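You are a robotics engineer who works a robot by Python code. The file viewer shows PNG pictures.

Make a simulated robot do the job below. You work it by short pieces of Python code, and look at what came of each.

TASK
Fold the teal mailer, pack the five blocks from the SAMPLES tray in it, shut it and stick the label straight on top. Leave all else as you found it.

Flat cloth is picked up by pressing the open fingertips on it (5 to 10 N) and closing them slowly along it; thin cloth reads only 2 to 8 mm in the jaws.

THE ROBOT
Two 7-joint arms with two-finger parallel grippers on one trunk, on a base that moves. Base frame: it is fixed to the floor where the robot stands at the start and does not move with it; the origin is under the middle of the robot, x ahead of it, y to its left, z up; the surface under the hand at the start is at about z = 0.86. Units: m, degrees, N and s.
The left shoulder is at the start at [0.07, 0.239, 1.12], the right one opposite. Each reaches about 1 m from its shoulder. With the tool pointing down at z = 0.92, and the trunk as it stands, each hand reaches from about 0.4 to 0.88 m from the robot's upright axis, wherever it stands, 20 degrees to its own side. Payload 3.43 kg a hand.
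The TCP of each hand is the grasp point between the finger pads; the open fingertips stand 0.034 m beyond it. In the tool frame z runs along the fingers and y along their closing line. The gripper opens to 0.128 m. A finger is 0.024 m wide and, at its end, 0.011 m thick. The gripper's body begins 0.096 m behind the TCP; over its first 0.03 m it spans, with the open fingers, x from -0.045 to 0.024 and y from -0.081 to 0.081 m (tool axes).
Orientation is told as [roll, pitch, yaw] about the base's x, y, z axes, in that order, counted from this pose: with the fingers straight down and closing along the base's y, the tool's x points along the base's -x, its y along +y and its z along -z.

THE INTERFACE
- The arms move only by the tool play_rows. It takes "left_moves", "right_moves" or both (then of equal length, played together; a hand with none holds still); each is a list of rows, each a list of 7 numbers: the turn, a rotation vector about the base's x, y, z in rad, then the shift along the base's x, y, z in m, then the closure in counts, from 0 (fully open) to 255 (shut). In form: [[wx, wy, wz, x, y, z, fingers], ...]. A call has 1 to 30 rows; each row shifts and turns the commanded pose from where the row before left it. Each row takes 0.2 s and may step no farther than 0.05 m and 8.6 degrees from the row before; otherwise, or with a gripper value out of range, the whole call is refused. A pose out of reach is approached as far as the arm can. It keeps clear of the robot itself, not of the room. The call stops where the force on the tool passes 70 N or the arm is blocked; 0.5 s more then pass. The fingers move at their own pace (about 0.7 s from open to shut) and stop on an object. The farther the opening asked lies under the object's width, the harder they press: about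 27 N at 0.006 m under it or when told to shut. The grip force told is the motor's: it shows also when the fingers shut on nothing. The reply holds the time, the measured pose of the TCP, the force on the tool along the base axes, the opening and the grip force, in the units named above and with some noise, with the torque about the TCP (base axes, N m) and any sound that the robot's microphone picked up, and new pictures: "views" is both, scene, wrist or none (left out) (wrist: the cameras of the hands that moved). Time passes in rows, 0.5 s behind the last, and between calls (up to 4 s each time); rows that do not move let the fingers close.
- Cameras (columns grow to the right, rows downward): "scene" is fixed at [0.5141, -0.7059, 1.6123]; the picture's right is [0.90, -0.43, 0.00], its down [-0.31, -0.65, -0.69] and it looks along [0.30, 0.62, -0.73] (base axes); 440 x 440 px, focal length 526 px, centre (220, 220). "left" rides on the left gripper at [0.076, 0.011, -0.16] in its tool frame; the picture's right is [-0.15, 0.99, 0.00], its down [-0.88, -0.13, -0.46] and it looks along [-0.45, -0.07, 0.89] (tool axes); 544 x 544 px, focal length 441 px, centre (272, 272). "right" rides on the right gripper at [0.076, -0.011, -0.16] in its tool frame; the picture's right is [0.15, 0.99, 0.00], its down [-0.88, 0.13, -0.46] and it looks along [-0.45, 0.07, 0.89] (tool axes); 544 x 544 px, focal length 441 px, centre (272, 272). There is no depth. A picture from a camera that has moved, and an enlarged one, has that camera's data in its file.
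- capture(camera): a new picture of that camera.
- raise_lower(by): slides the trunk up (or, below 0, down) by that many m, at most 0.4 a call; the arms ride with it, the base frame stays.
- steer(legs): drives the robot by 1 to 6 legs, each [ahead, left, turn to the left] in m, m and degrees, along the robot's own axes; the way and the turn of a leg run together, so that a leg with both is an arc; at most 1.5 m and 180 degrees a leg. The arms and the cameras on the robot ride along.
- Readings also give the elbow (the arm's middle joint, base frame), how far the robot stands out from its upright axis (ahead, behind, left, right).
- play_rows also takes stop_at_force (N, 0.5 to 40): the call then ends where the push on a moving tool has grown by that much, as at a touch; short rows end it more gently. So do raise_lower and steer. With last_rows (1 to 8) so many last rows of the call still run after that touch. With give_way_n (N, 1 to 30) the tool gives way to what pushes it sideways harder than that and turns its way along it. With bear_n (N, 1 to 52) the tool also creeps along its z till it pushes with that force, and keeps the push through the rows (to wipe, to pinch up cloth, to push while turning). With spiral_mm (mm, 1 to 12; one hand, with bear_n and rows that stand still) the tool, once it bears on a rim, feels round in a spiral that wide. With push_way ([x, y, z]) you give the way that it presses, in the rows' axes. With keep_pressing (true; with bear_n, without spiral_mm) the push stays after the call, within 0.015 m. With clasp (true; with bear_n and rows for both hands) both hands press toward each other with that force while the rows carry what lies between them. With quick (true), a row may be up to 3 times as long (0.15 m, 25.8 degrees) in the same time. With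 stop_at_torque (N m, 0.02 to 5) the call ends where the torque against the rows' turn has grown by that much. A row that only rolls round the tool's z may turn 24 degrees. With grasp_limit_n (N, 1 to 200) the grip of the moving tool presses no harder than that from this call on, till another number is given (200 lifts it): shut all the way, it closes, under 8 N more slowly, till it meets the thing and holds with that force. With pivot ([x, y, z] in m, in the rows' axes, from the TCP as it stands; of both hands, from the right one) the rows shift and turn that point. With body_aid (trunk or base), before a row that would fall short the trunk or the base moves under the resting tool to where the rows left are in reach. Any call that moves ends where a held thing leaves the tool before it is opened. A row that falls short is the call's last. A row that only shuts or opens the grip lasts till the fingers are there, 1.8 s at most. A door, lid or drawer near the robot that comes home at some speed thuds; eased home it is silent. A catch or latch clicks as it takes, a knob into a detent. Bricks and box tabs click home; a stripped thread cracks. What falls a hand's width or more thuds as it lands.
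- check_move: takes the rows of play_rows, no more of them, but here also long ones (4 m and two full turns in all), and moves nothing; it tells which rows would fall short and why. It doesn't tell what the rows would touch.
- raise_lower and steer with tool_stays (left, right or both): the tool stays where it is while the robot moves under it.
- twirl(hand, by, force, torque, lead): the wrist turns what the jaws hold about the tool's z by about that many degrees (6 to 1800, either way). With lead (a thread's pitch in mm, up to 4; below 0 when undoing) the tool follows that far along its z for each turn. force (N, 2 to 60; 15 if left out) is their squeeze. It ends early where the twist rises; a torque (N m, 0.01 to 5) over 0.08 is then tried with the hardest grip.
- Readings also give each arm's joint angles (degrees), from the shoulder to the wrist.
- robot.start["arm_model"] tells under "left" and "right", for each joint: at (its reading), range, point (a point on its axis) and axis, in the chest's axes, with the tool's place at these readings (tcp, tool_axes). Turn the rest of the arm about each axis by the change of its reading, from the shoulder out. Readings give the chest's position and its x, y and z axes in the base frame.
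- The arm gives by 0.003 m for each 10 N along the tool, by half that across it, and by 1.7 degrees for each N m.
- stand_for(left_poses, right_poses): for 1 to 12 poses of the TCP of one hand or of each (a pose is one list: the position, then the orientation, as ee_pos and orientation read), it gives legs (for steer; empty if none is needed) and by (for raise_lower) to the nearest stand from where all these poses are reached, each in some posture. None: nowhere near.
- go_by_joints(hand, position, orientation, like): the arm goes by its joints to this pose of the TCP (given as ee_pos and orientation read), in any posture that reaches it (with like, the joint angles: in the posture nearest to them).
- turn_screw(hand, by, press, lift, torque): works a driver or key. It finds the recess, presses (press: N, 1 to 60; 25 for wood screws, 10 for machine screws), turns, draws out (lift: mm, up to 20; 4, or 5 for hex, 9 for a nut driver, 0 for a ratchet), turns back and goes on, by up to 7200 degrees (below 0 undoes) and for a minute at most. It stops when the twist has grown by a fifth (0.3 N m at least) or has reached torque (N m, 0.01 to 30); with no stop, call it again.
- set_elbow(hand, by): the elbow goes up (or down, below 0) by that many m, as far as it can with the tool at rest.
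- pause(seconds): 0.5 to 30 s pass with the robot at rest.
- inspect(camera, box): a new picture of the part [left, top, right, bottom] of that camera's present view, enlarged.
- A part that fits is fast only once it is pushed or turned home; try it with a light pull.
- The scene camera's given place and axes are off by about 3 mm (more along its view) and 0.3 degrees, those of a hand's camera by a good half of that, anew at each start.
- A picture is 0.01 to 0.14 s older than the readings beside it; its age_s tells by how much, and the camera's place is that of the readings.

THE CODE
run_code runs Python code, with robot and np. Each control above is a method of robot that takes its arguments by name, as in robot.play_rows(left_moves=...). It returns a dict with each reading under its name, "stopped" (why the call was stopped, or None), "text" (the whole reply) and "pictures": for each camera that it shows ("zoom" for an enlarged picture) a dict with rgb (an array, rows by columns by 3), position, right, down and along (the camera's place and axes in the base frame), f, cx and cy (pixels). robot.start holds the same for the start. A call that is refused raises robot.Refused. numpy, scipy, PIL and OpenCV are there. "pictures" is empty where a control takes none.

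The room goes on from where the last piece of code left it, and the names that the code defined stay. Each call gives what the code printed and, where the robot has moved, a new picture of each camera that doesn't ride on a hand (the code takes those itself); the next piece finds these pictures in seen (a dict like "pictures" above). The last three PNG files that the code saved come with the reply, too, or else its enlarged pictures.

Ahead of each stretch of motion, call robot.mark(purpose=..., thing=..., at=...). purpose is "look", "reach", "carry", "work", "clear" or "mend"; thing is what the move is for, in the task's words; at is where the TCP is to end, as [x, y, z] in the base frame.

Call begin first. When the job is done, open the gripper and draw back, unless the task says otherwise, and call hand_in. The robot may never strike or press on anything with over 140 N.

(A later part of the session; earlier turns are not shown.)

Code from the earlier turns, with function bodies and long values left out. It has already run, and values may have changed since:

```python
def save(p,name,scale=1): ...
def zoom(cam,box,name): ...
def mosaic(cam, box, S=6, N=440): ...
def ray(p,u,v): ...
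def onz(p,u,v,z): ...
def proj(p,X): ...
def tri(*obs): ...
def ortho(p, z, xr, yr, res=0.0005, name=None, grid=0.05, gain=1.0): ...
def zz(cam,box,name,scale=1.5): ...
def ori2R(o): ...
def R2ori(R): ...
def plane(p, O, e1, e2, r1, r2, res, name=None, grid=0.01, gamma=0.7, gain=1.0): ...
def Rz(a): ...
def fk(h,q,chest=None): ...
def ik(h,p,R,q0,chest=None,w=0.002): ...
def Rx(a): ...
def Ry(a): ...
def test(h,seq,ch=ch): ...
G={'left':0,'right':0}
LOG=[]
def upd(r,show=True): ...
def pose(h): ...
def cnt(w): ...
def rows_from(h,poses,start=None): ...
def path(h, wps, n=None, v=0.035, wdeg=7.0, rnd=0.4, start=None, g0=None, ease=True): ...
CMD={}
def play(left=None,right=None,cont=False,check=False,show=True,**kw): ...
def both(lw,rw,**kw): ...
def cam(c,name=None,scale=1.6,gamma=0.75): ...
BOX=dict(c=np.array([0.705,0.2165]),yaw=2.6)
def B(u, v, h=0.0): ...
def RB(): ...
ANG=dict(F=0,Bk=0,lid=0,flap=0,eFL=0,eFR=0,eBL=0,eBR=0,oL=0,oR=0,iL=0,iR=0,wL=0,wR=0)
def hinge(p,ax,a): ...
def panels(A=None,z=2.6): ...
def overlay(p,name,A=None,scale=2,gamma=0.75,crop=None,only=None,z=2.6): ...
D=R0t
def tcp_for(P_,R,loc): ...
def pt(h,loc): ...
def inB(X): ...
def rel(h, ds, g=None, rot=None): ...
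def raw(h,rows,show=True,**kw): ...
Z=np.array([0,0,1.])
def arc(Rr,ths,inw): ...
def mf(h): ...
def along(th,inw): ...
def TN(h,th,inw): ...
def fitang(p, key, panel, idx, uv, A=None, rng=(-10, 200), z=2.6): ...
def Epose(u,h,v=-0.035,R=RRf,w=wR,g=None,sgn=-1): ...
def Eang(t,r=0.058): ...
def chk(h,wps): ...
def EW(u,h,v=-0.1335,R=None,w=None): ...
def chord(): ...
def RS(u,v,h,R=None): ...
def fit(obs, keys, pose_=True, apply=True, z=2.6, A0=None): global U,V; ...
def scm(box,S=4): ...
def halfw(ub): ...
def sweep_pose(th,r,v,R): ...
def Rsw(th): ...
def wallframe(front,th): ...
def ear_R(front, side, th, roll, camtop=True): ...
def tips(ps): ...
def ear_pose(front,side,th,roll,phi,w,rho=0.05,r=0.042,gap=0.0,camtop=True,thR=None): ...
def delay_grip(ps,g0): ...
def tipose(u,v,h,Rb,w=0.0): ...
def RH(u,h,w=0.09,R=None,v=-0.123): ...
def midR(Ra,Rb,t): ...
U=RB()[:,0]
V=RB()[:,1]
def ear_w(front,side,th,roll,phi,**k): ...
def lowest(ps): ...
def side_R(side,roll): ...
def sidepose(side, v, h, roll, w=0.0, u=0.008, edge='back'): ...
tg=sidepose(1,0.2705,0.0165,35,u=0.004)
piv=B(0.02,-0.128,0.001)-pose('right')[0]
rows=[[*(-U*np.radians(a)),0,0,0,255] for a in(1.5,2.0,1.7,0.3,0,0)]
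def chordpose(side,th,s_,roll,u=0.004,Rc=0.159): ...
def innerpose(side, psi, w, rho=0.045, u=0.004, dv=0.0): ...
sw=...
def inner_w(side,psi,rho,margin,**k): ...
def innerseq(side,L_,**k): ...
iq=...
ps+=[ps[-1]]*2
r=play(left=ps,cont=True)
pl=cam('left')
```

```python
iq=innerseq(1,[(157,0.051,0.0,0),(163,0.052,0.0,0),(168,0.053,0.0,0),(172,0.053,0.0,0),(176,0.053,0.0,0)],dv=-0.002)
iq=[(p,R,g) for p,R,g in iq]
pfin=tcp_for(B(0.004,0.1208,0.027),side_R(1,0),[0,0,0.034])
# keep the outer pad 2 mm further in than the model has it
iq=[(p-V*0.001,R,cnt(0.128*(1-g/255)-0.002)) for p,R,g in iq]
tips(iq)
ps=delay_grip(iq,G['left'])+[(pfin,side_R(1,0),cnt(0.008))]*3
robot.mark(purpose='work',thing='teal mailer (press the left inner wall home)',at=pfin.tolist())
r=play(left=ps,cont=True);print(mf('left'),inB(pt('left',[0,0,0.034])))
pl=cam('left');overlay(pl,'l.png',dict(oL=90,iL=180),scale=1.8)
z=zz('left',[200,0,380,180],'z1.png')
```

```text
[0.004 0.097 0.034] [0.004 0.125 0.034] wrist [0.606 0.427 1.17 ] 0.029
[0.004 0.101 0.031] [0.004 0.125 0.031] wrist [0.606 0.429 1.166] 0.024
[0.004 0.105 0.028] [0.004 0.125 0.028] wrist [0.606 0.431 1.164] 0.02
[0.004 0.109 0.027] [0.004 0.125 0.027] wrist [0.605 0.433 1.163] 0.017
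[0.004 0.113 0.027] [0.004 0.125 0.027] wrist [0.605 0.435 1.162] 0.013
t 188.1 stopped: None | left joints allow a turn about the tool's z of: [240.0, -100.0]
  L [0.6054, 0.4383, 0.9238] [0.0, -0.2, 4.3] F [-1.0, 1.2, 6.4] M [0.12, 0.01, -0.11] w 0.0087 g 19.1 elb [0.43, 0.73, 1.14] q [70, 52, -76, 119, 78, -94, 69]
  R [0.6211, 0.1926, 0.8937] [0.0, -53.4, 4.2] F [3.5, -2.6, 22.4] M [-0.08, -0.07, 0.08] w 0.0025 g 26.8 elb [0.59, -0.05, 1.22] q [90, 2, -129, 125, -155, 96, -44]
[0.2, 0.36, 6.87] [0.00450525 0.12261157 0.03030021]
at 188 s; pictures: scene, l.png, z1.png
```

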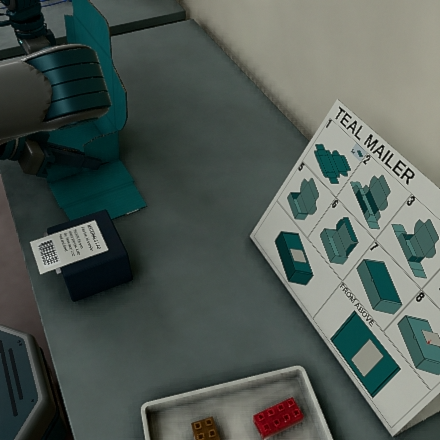

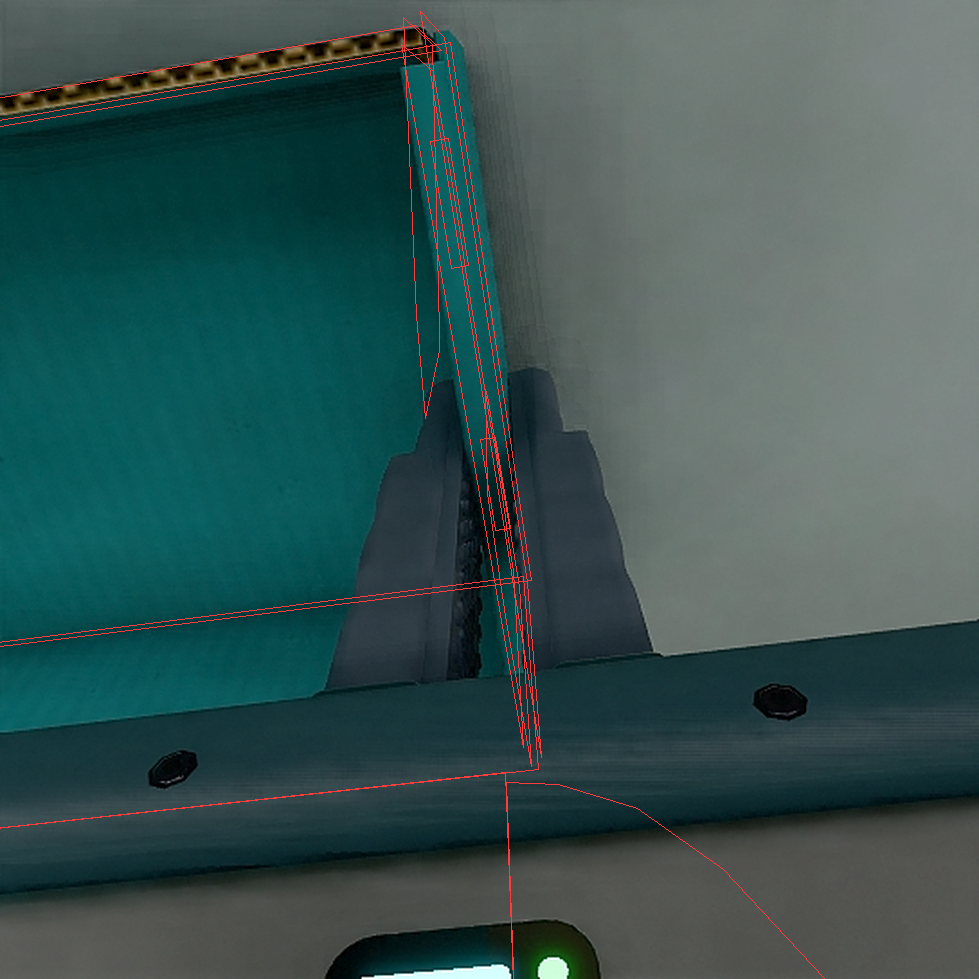

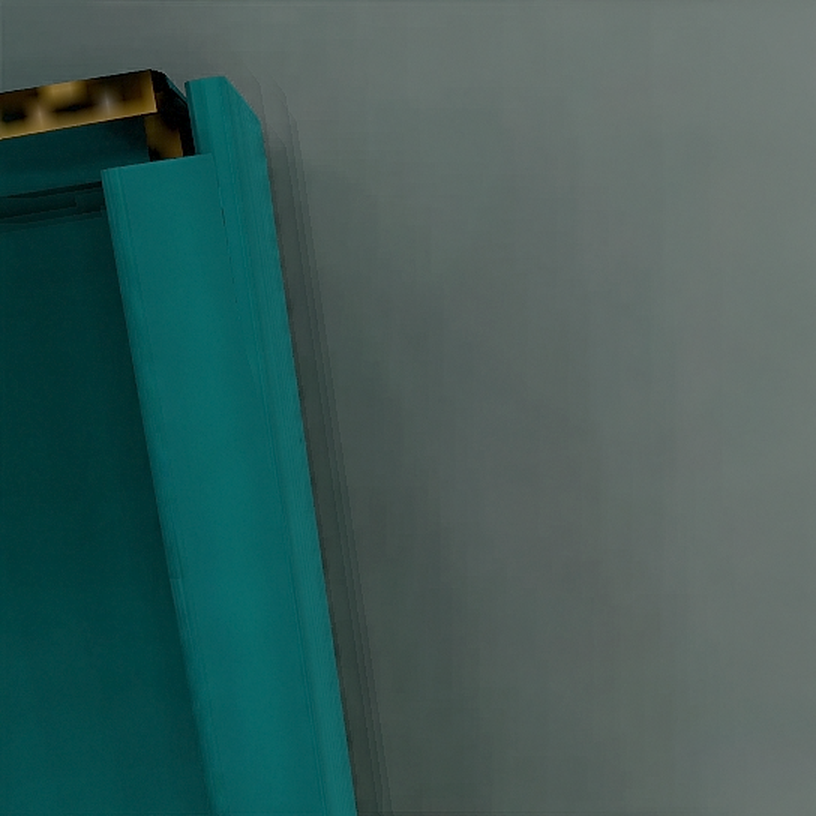

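```python
print(LOG[-1]['text'][-400:]); print([k for k in LOG[-1].keys()])
r=raw('left',rel('left',[Z*0,-Z*0.002,-Z*0.002,-Z*0.002,Z*0,Z*0,Z*0],g=255),grasp_limit_n=10,bear_n=22,push_way=[0,0,-1])
print(mf('left'),inB(pt('left',[0,0,0.034])))
print(r['text'][-300:])
z=zz('left',[200,0,380,180],'z1.png')
```

```text
1.5, -128.6, 125.1, -155.1, 96.0, -44.0]
right_elbow: [0.5913, -0.0543, 1.2165]
left joints allow a turn about the tool's z of: [240.0, -100.0]
trunk travel left (down, up): [-0.716, 0.224]
robot x, y, heading: [0.0927, 0.1653, 0.1]
stands out: [0.574, 0.299, 0.636, 0.313]
chest position: [0.0934, 0.1693, 1.2366]
chest axes: [[1.0, 0.0015, -0.0018], [-0.0015, 1.0, -0.0008], [0.0017, 0.0008, 1.0]]
['stopped', 'text', 'clock', 'left_ee_pos', 'left_orientation', 'left_ft_force', 'left_mean force', 'left_moment', 'left_opening', 'left_grasp_force', 'left_joint angles', 'left_elbow', 'right_ee_pos', 'right_orientation', 'right_ft_force', 'right_mean force', 'right_still pressing with', 'right_moment', 'right_opening', 'right_grasp_force', 'right_joint angles', 'right_elbow', "left joints allow a turn about the tool's z of", 'trunk travel left (down, up)', 'robot x, y, heading', 'stands out', 'chest position', 'chest axes']
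t 190.5 stopped: None | left joints allow a turn about the tool's z of: [240.0, -100.0]
  L [0.6055, 0.4376, 0.9092] [0.2, -0.1, 4.3] F [-0.4, 1.3, 11.7] M [0.01, 0.01, -0.1] w 0.0092 g 11.4 elb [0.43, 0.73, 1.13] q [68, 52, -76, 119, 76, -93, 69]
  R [0.6212, 0.1926, 0.8937] [0.0, -53.4, 4.2] F [4.1, -2.1, 22.5] M [-0.08, -0.02, 0.03] w 0.0025 g 26.1 elb [0.59, -0.05, 1.22] q [90, 2, -129, 125, -155, 96, -44]
[-0.2, 1.66, 11.21] [0.0044922  0.12202475 0.01570026]
a turn about the tool's z of: [240.0, -100.0]
trunk travel left (down, up): [-0.716, 0.224]
robot x, y, heading: [0.0927, 0.1653, 0.1]
stands out: [0.574, 0.299, 0.634, 0.313]
chest position: [0.0929, 0.1702, 1.236]
chest axes: [[1.0, 0.0015, -0.0014], [-0.0015, 1.0, -0.0007], [0.0014, 0.0007, 1.0]]
at 191 s; pictures: scene, z1.png
```

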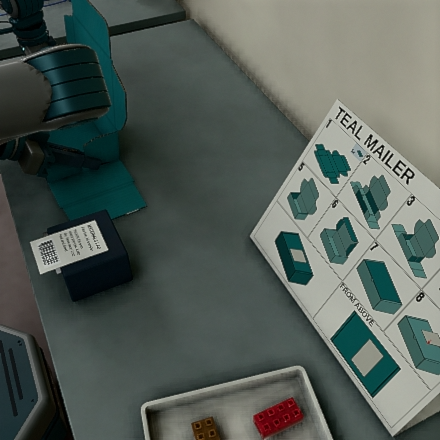

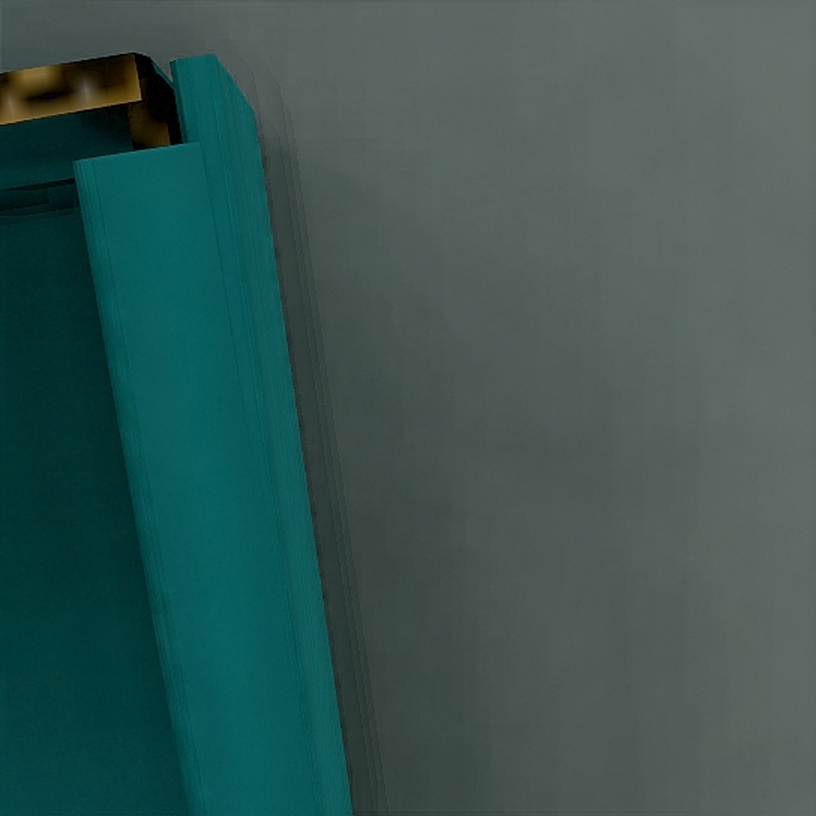

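```python
for l in LOG:
    t=l['text'].lower()
    if any(k in t for k in['click','sound','thud','heard','crack']): print(l['clock'],[x for x in t.split('\n') if any(k in x for k in['click','sound','thud','heard','crack'])])
pl=cam('left')
lz=mosaic('left',[180,0,360,380],S=4,N=544)
overlay(lz,'l.png',dict(oL=90,iL=180),scale=0.9,only=['iL','oL','F','s-1L','s1L'],z=0.0)
pr=cam('right','r.png')
```

```text
at 191 s; pictures: l.png, r.png
```

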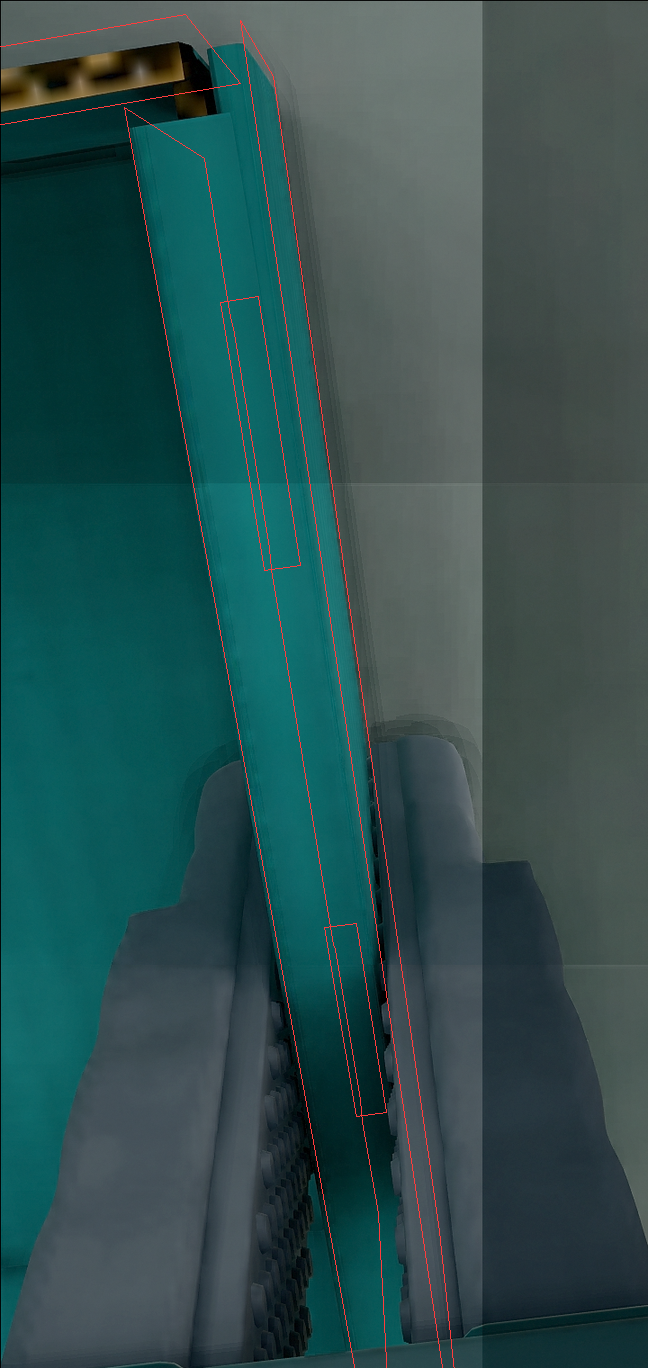

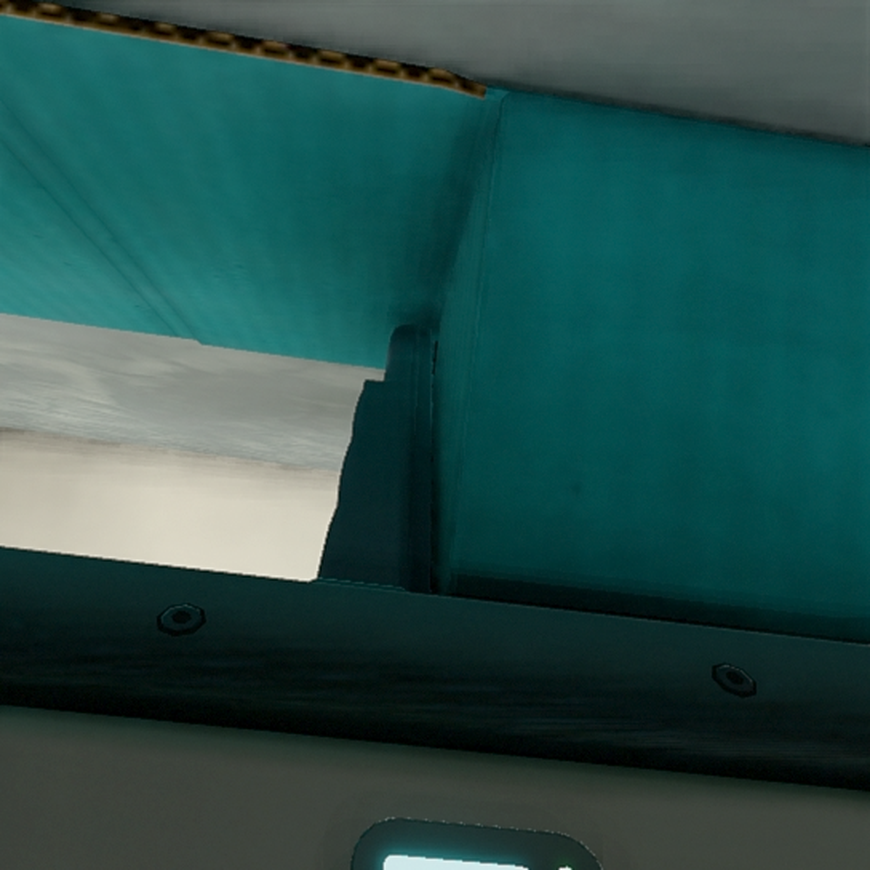

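```python
import inspect as _i
pl=cam('left','l.png');pr=cam('right','r.png');ps=cam('scene','s.png',2)
```

```text
at 191 s; pictures: l.png, r.png, s.png
```

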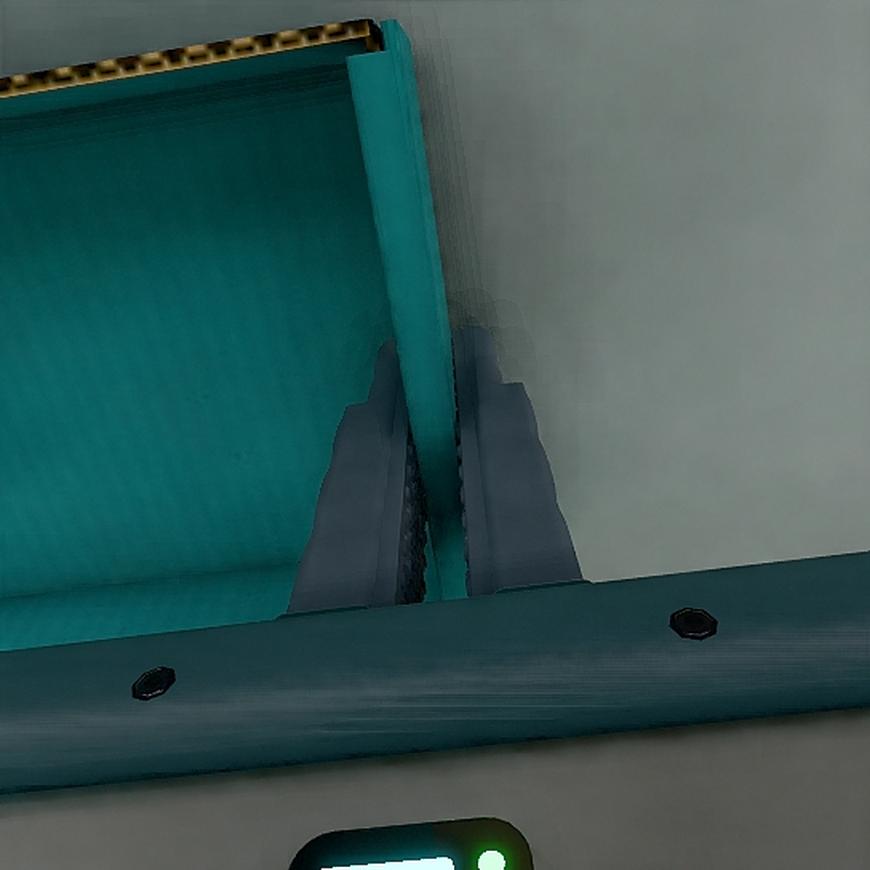

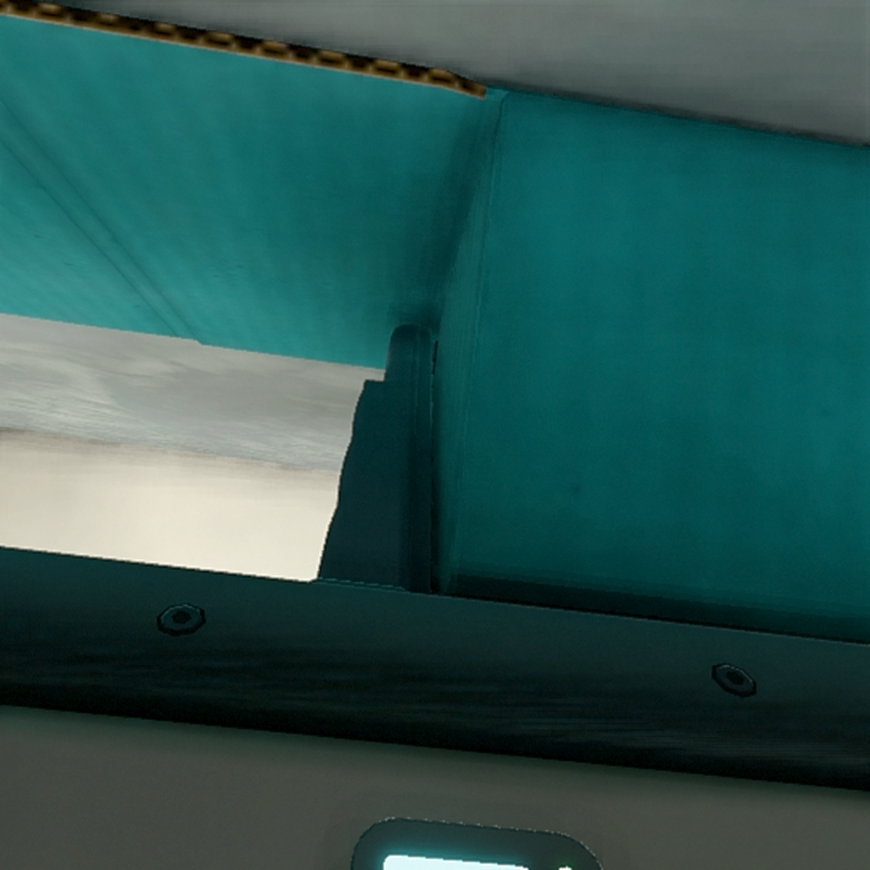

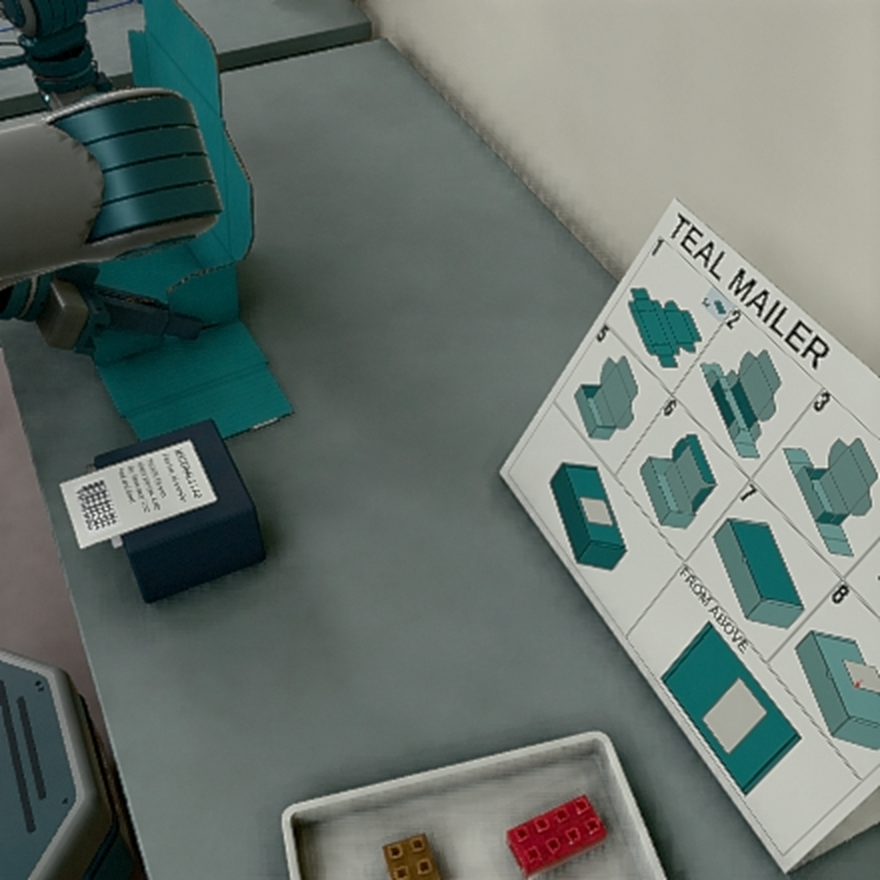

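```python
ks=set()
for l in LOG: ks|=set(l.keys())
print(ks)
print([ (l.get('clock'),[x for x in l['text'].split('\n') if 'click' in x or 'sound' in x or 'heard' in x]) for l in LOG if any(w in l['text'] for w in ['click','sound','heard'])])
for l in LOG[-6:]: print(l['clock'],l['left_ee_pos'],l['left_orientation'],l['left_ft_force'],l['left_moment'],l['left_opening'],l['left_grasp_force'],l['right_ft_force'])
z1=zz('left',[195,0,285,90],'z1.png',1.6)
z2=zz('left',[200,170,350,320],'z2.png',1.6)
print(inB(pl['position']), ANG, BOX)
print(inB(pt('left',[0,0,0.034])), inB(CMD['left'][0]), inB(pose('left')[0]))
```

```text
{'left_grasp_force', 'chest axes', 'right_orientation', 'text', "right joints allow a turn about the tool's z of", 'left_mean force', 'left_still pressing with', 'right_ee_pos', 'right_ft_force', 'right_elbow', 'right_mean force', 'left_joint angles', 'right_opening', 'left_ee_pos', 'left_elbow', "left joints allow a turn about the tool's z of", 'left_opening', 'stopped', 'stopped in row 6 (right hand)', 'left_orientation', 'clock', 'right_joint angles', 'robot x, y, heading', 'chest position', 'stands out', 'left_ft_force', 'right_moment', 'left_moment', 'trunk travel left (down, up)', 'stopped in row 5 (right hand)', 'right_still pressing with', 'right_grasp_force'}
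[]
177.9 [0.5919, 0.6146, 0.8986] [-35.1, 0.0, 4.3] [-0.5, -0.2, 0.8] [0.0, 0.01, 0.02] 0.0 21.0 [1.1, 1.5, 11.9]
179.2 [0.5917, 0.6146, 0.8988] [-35.1, 0.0, 4.3] [1.5, 0.1, 0.3] [-0.02, -0.02, -0.02] 0.0 20.7 [-0.4, -0.2, 21.5]
182.8 [0.6063, 0.4136, 1.0198] [0.1, -0.3, 4.4] [-0.3, 2.3, 0.5] [0.14, -0.09, -0.01] 0.0 21.2 [3.2, -0.5, 27.7]
185.8 [0.6063, 0.4256, 0.9329] [-0.1, -0.2, 4.2] [0.0, -0.7, 1.5] [-0.05, 0.03, -0.02] 0.0352 1.2 [-0.4, -4.2, 26.8]
188.1 [0.6054, 0.4383, 0.9238] [0.0, -0.2, 4.3] [-1.0, 1.2, 6.4] [0.12, 0.01, -0.11] 0.0087 19.1 [3.5, -2.6, 22.4]
190.5 [0.6055, 0.4376, 0.9092] [0.2, -0.1, 4.3] [-0.4, 1.3, 11.7] [0.01, 0.01, -0.1] 0.0092 11.4 [4.1, -2.1, 22.5]
[-0.07122961  0.13182936  0.208     ] {'F': 89.15769254427963, 'Bk': 84.40230175219997, 'lid': 0, 'flap': 0, 'eFL': 98.71032317363989, 'eFR': 90, 'eBL': 90.03134045636284, 'eBR': 90, 'oL': 0.16223343212121114, 'oR': 0, 'iL': 1.674026351903082, 'iR': 0, 'wL': 0, 'wR': 0} {'c': array([0.61041568, 0.31571236]), 'yaw': np.float64(4.3918970316562085)}
[0.0044922  0.12202475 0.01570026] [0.00443267 0.12190616 0.0497    ] [0.00443267 0.12190616 0.0497    ]
at 191 s; pictures: z1.png, z2.png
```

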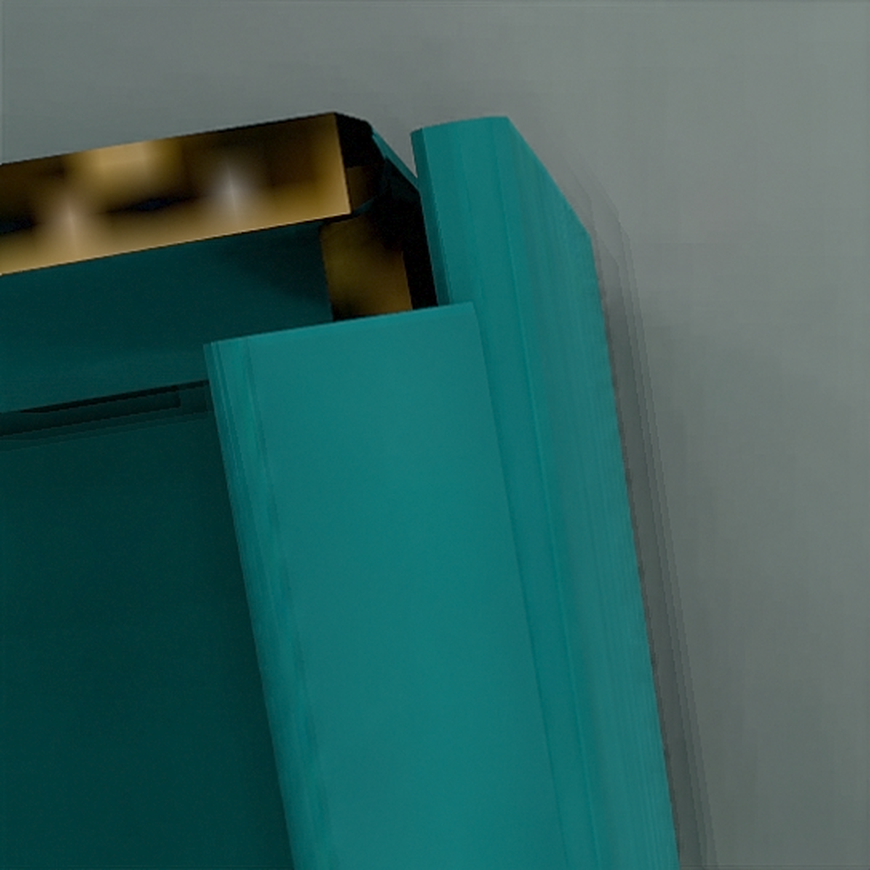

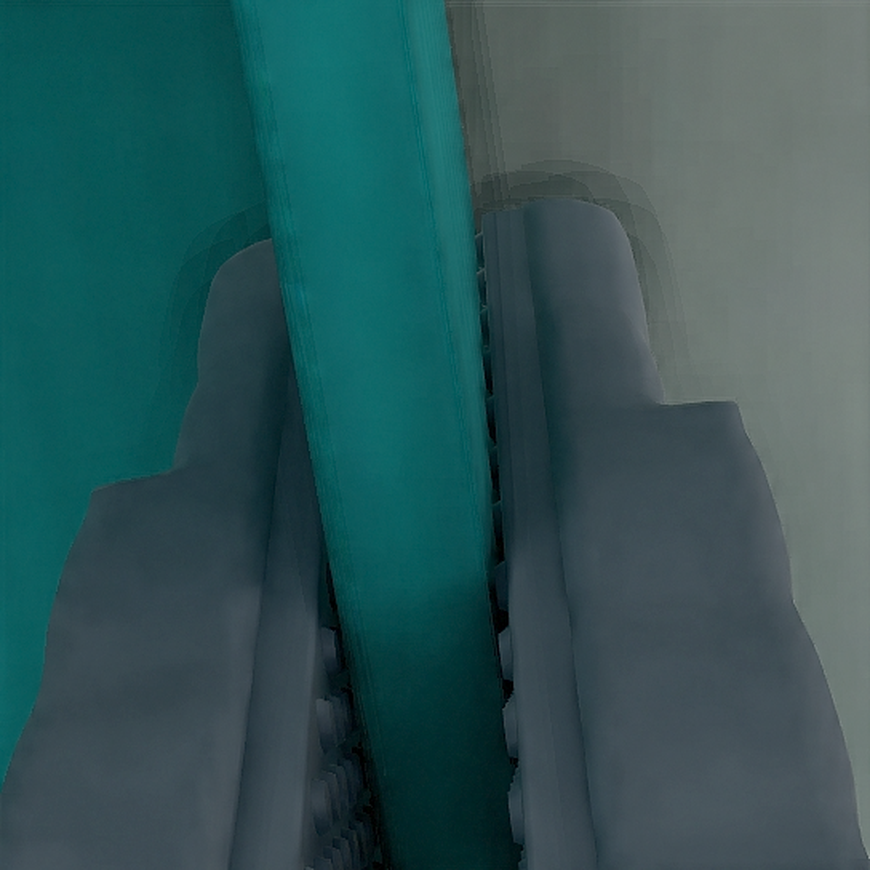

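```python
robot.mark(purpose='work',thing='teal mailer: left inner wall, tabs into their slots',at=B(0.004,0.123,0.040).round(3).tolist())
R3=RB()@Rx(3)@D
print(inB(B(0,0,0)+R3[:,2]))
def wp(v,h,R,g): return (tcp_for(B(0.0045,v,h),R,[0,0,0.034]),R,g)
ps=[wp(0.1232,0.0165,RB()@Rx(1.5)@D,255),wp(0.1244,0.017,R3,255),wp(0.1244,0.017,R3,255),wp(0.1244,0.017,R3,255),wp(0.1244,0.017,R3,255)]
ps+=[wp(0.1244+0.05*d,0.017-d,R3,255) for d in (0.003,0.006,0.009,0.011,0.013,0.013,0.013)]
r=play(left=ps,grasp_limit_n=200,views='wrist')
print(inB(pt('left',[0,0,0.034])),mf('left'))
z1=zz('left',[195,0,285,90],'z1.png',1.6);pl=cam('left','l.png')
```

```text
[ 0.          0.05233596 -0.99862953]
t 193.0 stopped: None | left joints allow a turn about the tool's z of: [240.0, -100.0]
  L [0.6055, 0.4375, 0.9049] [1.0, -0.5, 4.1] F [-1.6, 2.0, 28.0] M [-1.04, 0.02, -0.13] w 0.0092 g 26.8 elb [0.43, 0.72, 1.13] q [68, 52, -77, 118, 75, -94, 69]
  R [0.6212, 0.1926, 0.8937] [-0.2, -53.6, 4.0] F [2.5, -1.4, 22.1] M [-0.05, -0.97, -0.28] w 0.0023 g 26.8 elb [0.59, -0.06, 1.22] q [90, 2, -129, 125, -155, 96, -44]
[0.00472469 0.12239832 0.01140647] [-1.44, 2.14, 27.44]
at 193 s; pictures: scene, z1.png, l.png
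```

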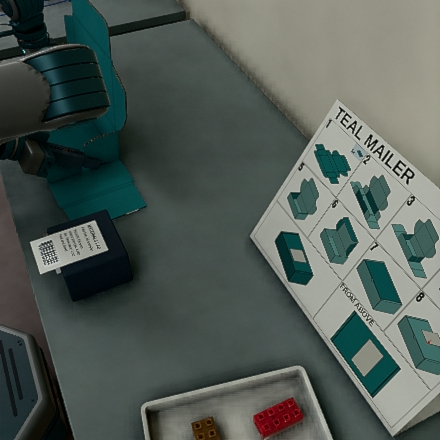

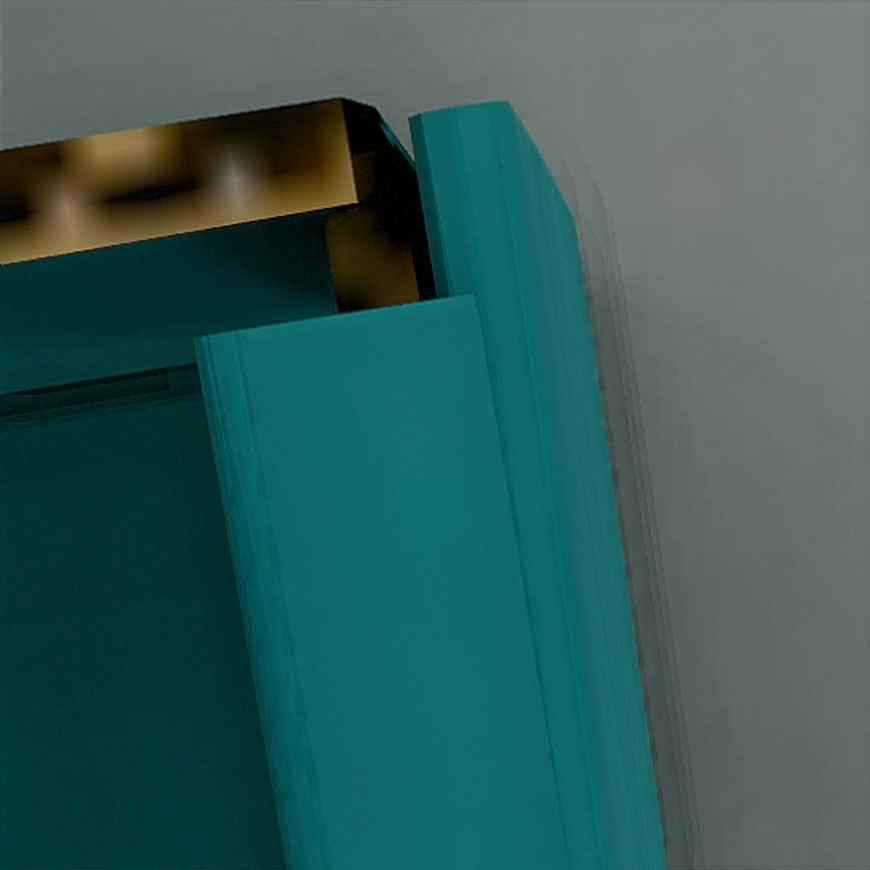

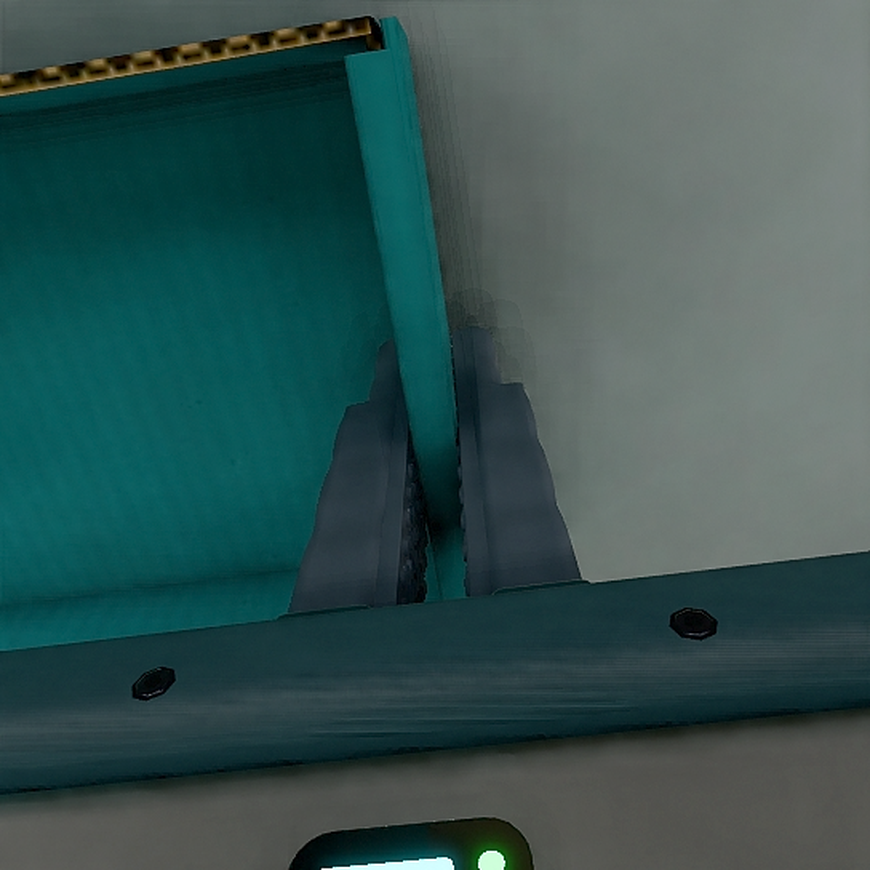

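```python
robot.mark(purpose='work',thing='teal mailer: left inner wall, tabs into their slots',at=B(0.004,0.123,0.042).round(3).tolist())
Z0=[0,0,0,0,0,0]
r=robot.play_rows(left_moves=[Z0+[255],Z0+[255],[0,0,0,0,0,-0.001,255],[0,0,0,0,0,-0.001,255],Z0+[255],Z0+[255]],right_moves=[[0,0,0,0,0,0.002,int(cnt(0.009))],[0,0,0,0,0,0.002,int(cnt(0.009))]]+[Z0+[int(cnt(0.009))]]*4,views='none')
upd(r);G['right']=int(cnt(0.009));CMD['right']=pose('right');CMD['left']=(CMD['left'][0]-np.array([0,0,0.002]),CMD['left'][1])
print(inB(pt('left',[0,0,0.034])),mf('left'),mf('right'))
z1=zz('left',[195,0,285,90],'z1.png',1.6);pl=cam('left','l.png');pr=cam('right','r.png')
```

```text
t 194.3 stopped: None | left joints allow a turn about the tool's z of: [240.0, -100.0] / right joints allow a turn about the tool's z of: [230.0, -150.0]
  L [0.6051, 0.4374, 0.9021] [0.9, -0.4, 4.2] F [-1.2, 3.8, 28.1] M [-1.06, -0.05, -0.13] w 0.0091 g 26.4 elb [0.43, 0.72, 1.13] q [68, 51, -77, 118, 75, -93, 69]
  R [0.6195, 0.1933, 0.8913] [-0.5, -52.7, 4.5] F [0.1, 0.9, 12.3] M [0.06, -0.27, 0.04] w 0.0091 g 0.4 elb [0.59, -0.06, 1.22] q [90, 1, -128, 125, -154, 96, -44]
[0.00425765 0.12227063 0.00860502] [-1.65, 3.1, 27.96] [0.2, 0.23, 12.34]
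at 194 s; pictures: scene, z1.png, l.png, r.png
```

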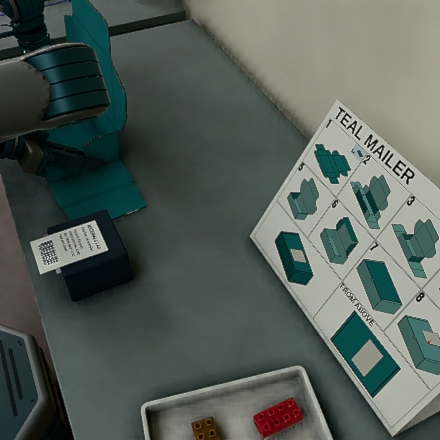

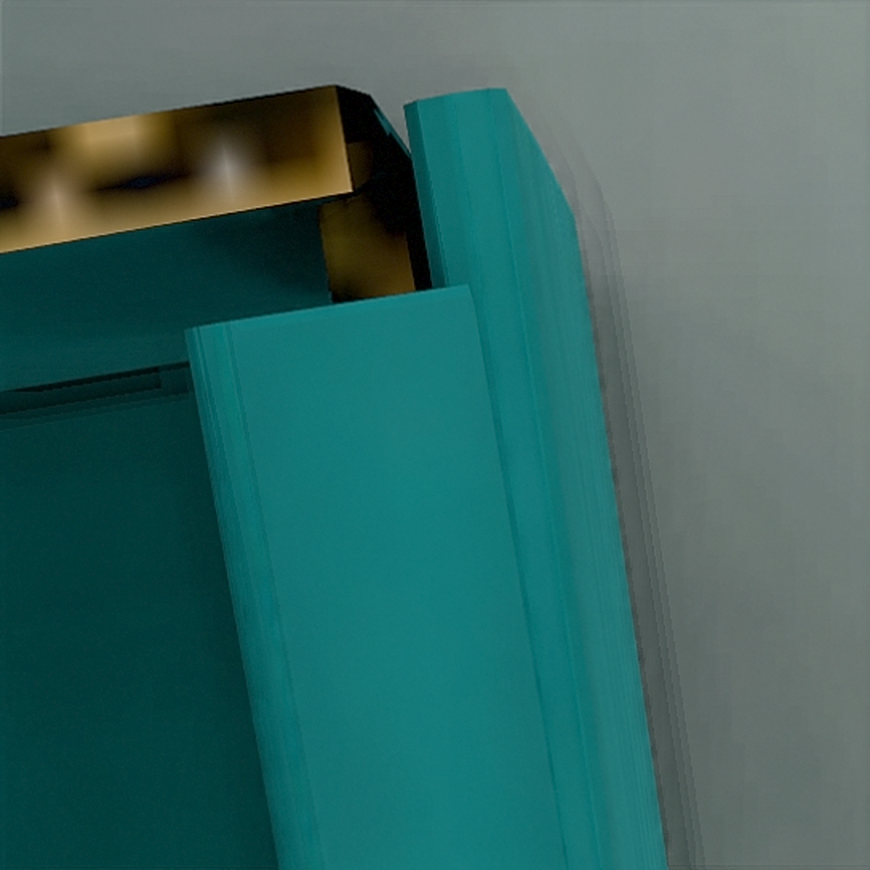

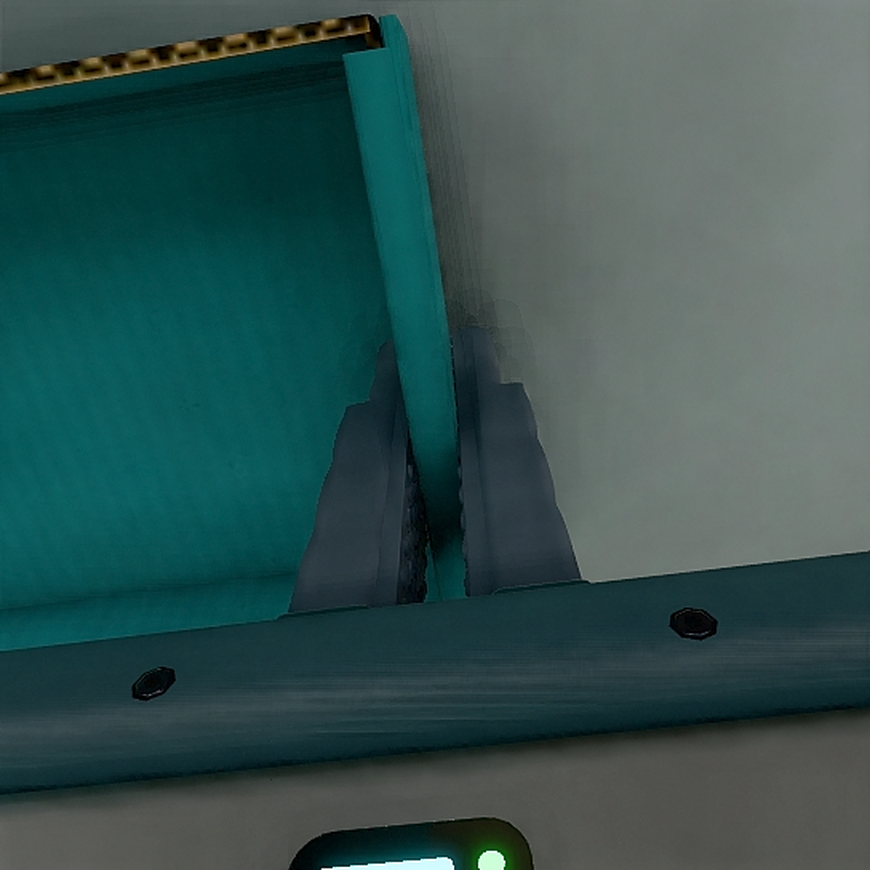

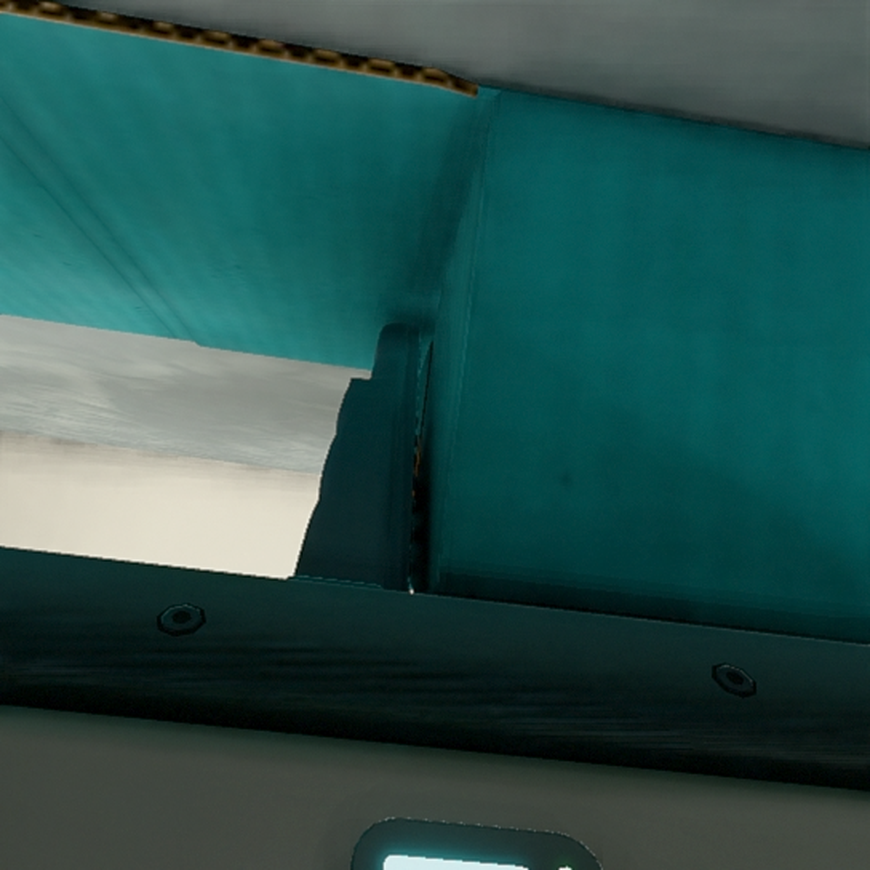

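```python
p0,R0=pose('right')
w1=tipose(0.022,-0.123,0.045,Ry(-42)@D,0.024)
w2=tipose(0.004,-0.124,0.10,Ry(-20)@D,0.024)
w3=tipose(0.004,-0.17,0.125,Rx(35)@D,0.0)
print(R2ori(w1[1]),R2ori(w3[1]),w3[0])
ps=path('right',[w1,w2,w3],v=0.03,wdeg=7.5)
play(right=ps,check=True)
test('right',[(i,p[0],p[1]) for i,p in enumerate(ps) if i%3==2 or i==len(ps)-1])
```

```text
[  0.         -42.           4.39189703] [35.          0.          4.39189703] [0.62891559 0.12707353 1.01235117]
CHECK 11 rows: every row is in reach
right 2 [ 107.   13. -102.  126. -113.   85.  -68.] err 0.000 0.0 elbow [ 0.57 -0.13  1.24]
right 5 [105.  22. -91. 117. -91.  80. -88.] err 0.000 0.0 elbow [ 0.55 -0.2   1.22]
right 8 [  95.   36.  -82.  114.  -77.   71. -106.] err 0.000 0.0 elbow [ 0.52 -0.29  1.16]
right 10 [  91.   39.  -78.  111.  -71.   69. -113.] err 0.000 0.0 elbow [ 0.51 -0.31  1.14]
at 194 s; pictures: scene
```

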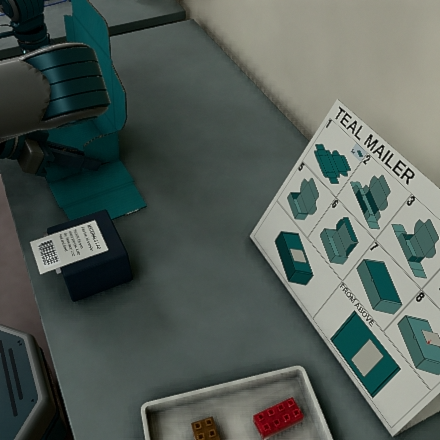

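```python
robot.mark(purpose='clear',thing='teal mailer: right ears, on the way to the right side panel',at=w3[0].round(3).tolist())
r=play(right=ps,cont=False)
pr=cam('right','r.png');ps_=cam('scene','s.png',2)
print(proj(pr,np.array([B(-0.075,0.118,0.003),B(0.075,0.118,0.003),B(0,0.118,0.08)])))
print(proj(ps_,np.array([B(-0.075,0.118,0.003),B(0.075,0.118,0.003),B(0,0.118,0.08)])))
```

```text
t 197.7 stopped: None | right joints allow a turn about the tool's z of: [340.0, -50.0] / heard: click, click
  L [0.6063, 0.4369, 0.9015] [0.9, -0.4, 4.3] F [-1.3, 4.6, 27.3] M [-1.08, -0.09, -0.16] w 0.0091 g 27.2 elb [0.43, 0.73, 1.13] q [68, 52, -77, 119, 75, -93, 69]
  R [0.6294, 0.1284, 1.0079] [35.1, 0.6, 4.7] F [-0.3, -0.3, -0.7] M [0.0, 0.04, 0.0] w 0.0001 g 21.1 elb [0.51, -0.32, 1.25] q [93, 39, -99, 113, -75, 51, -118]
[[460.45738989  76.32514381]
 [414.4594062  224.72317632]
 [506.86434296 178.04127143]]
[[ 18.70816376 123.47988219]
 [ 79.09100053 105.32429329]
 [ 41.70704915  86.57105309]]
at 198 s; pictures: scene, r.png, s.png
```

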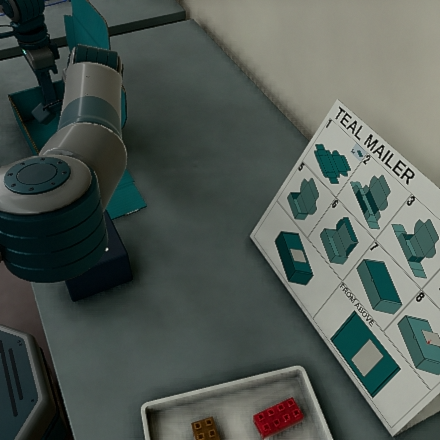

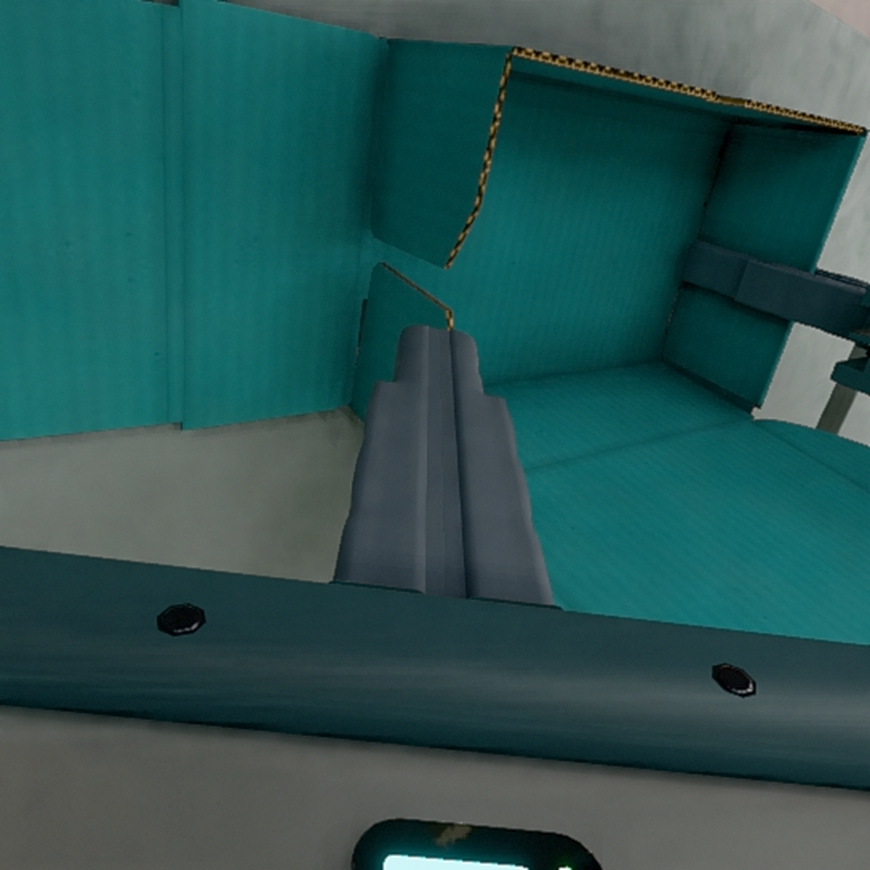

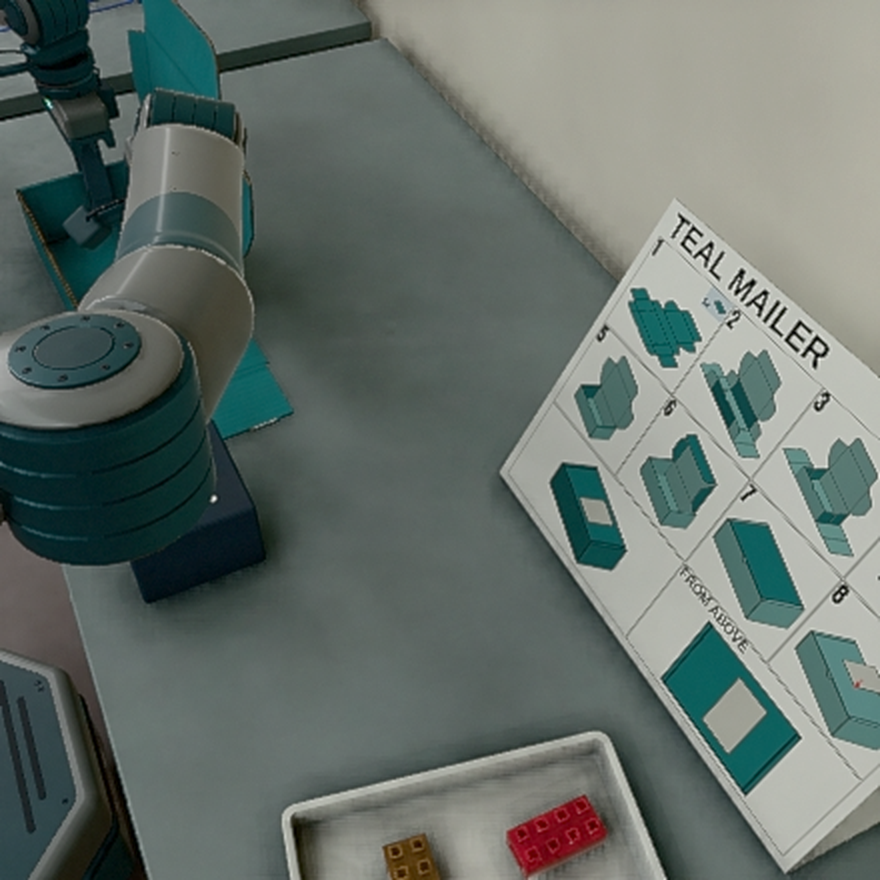

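```python
ANG.update(oL=90,iL=180,eFL=90)
z1=zz('right',[390,60,544,270],'z1.png',1.6)
overlay(pr,'o.png',scale=2,only=['base','F','Bk','eFR','eBR','oR','iR','oL','iL','lid','wL'])
z2=zz('right',[190,10,340,280],'z2.png',1.8)
```

```text
at 198 s; pictures: z1.png, o.png, z2.png
```

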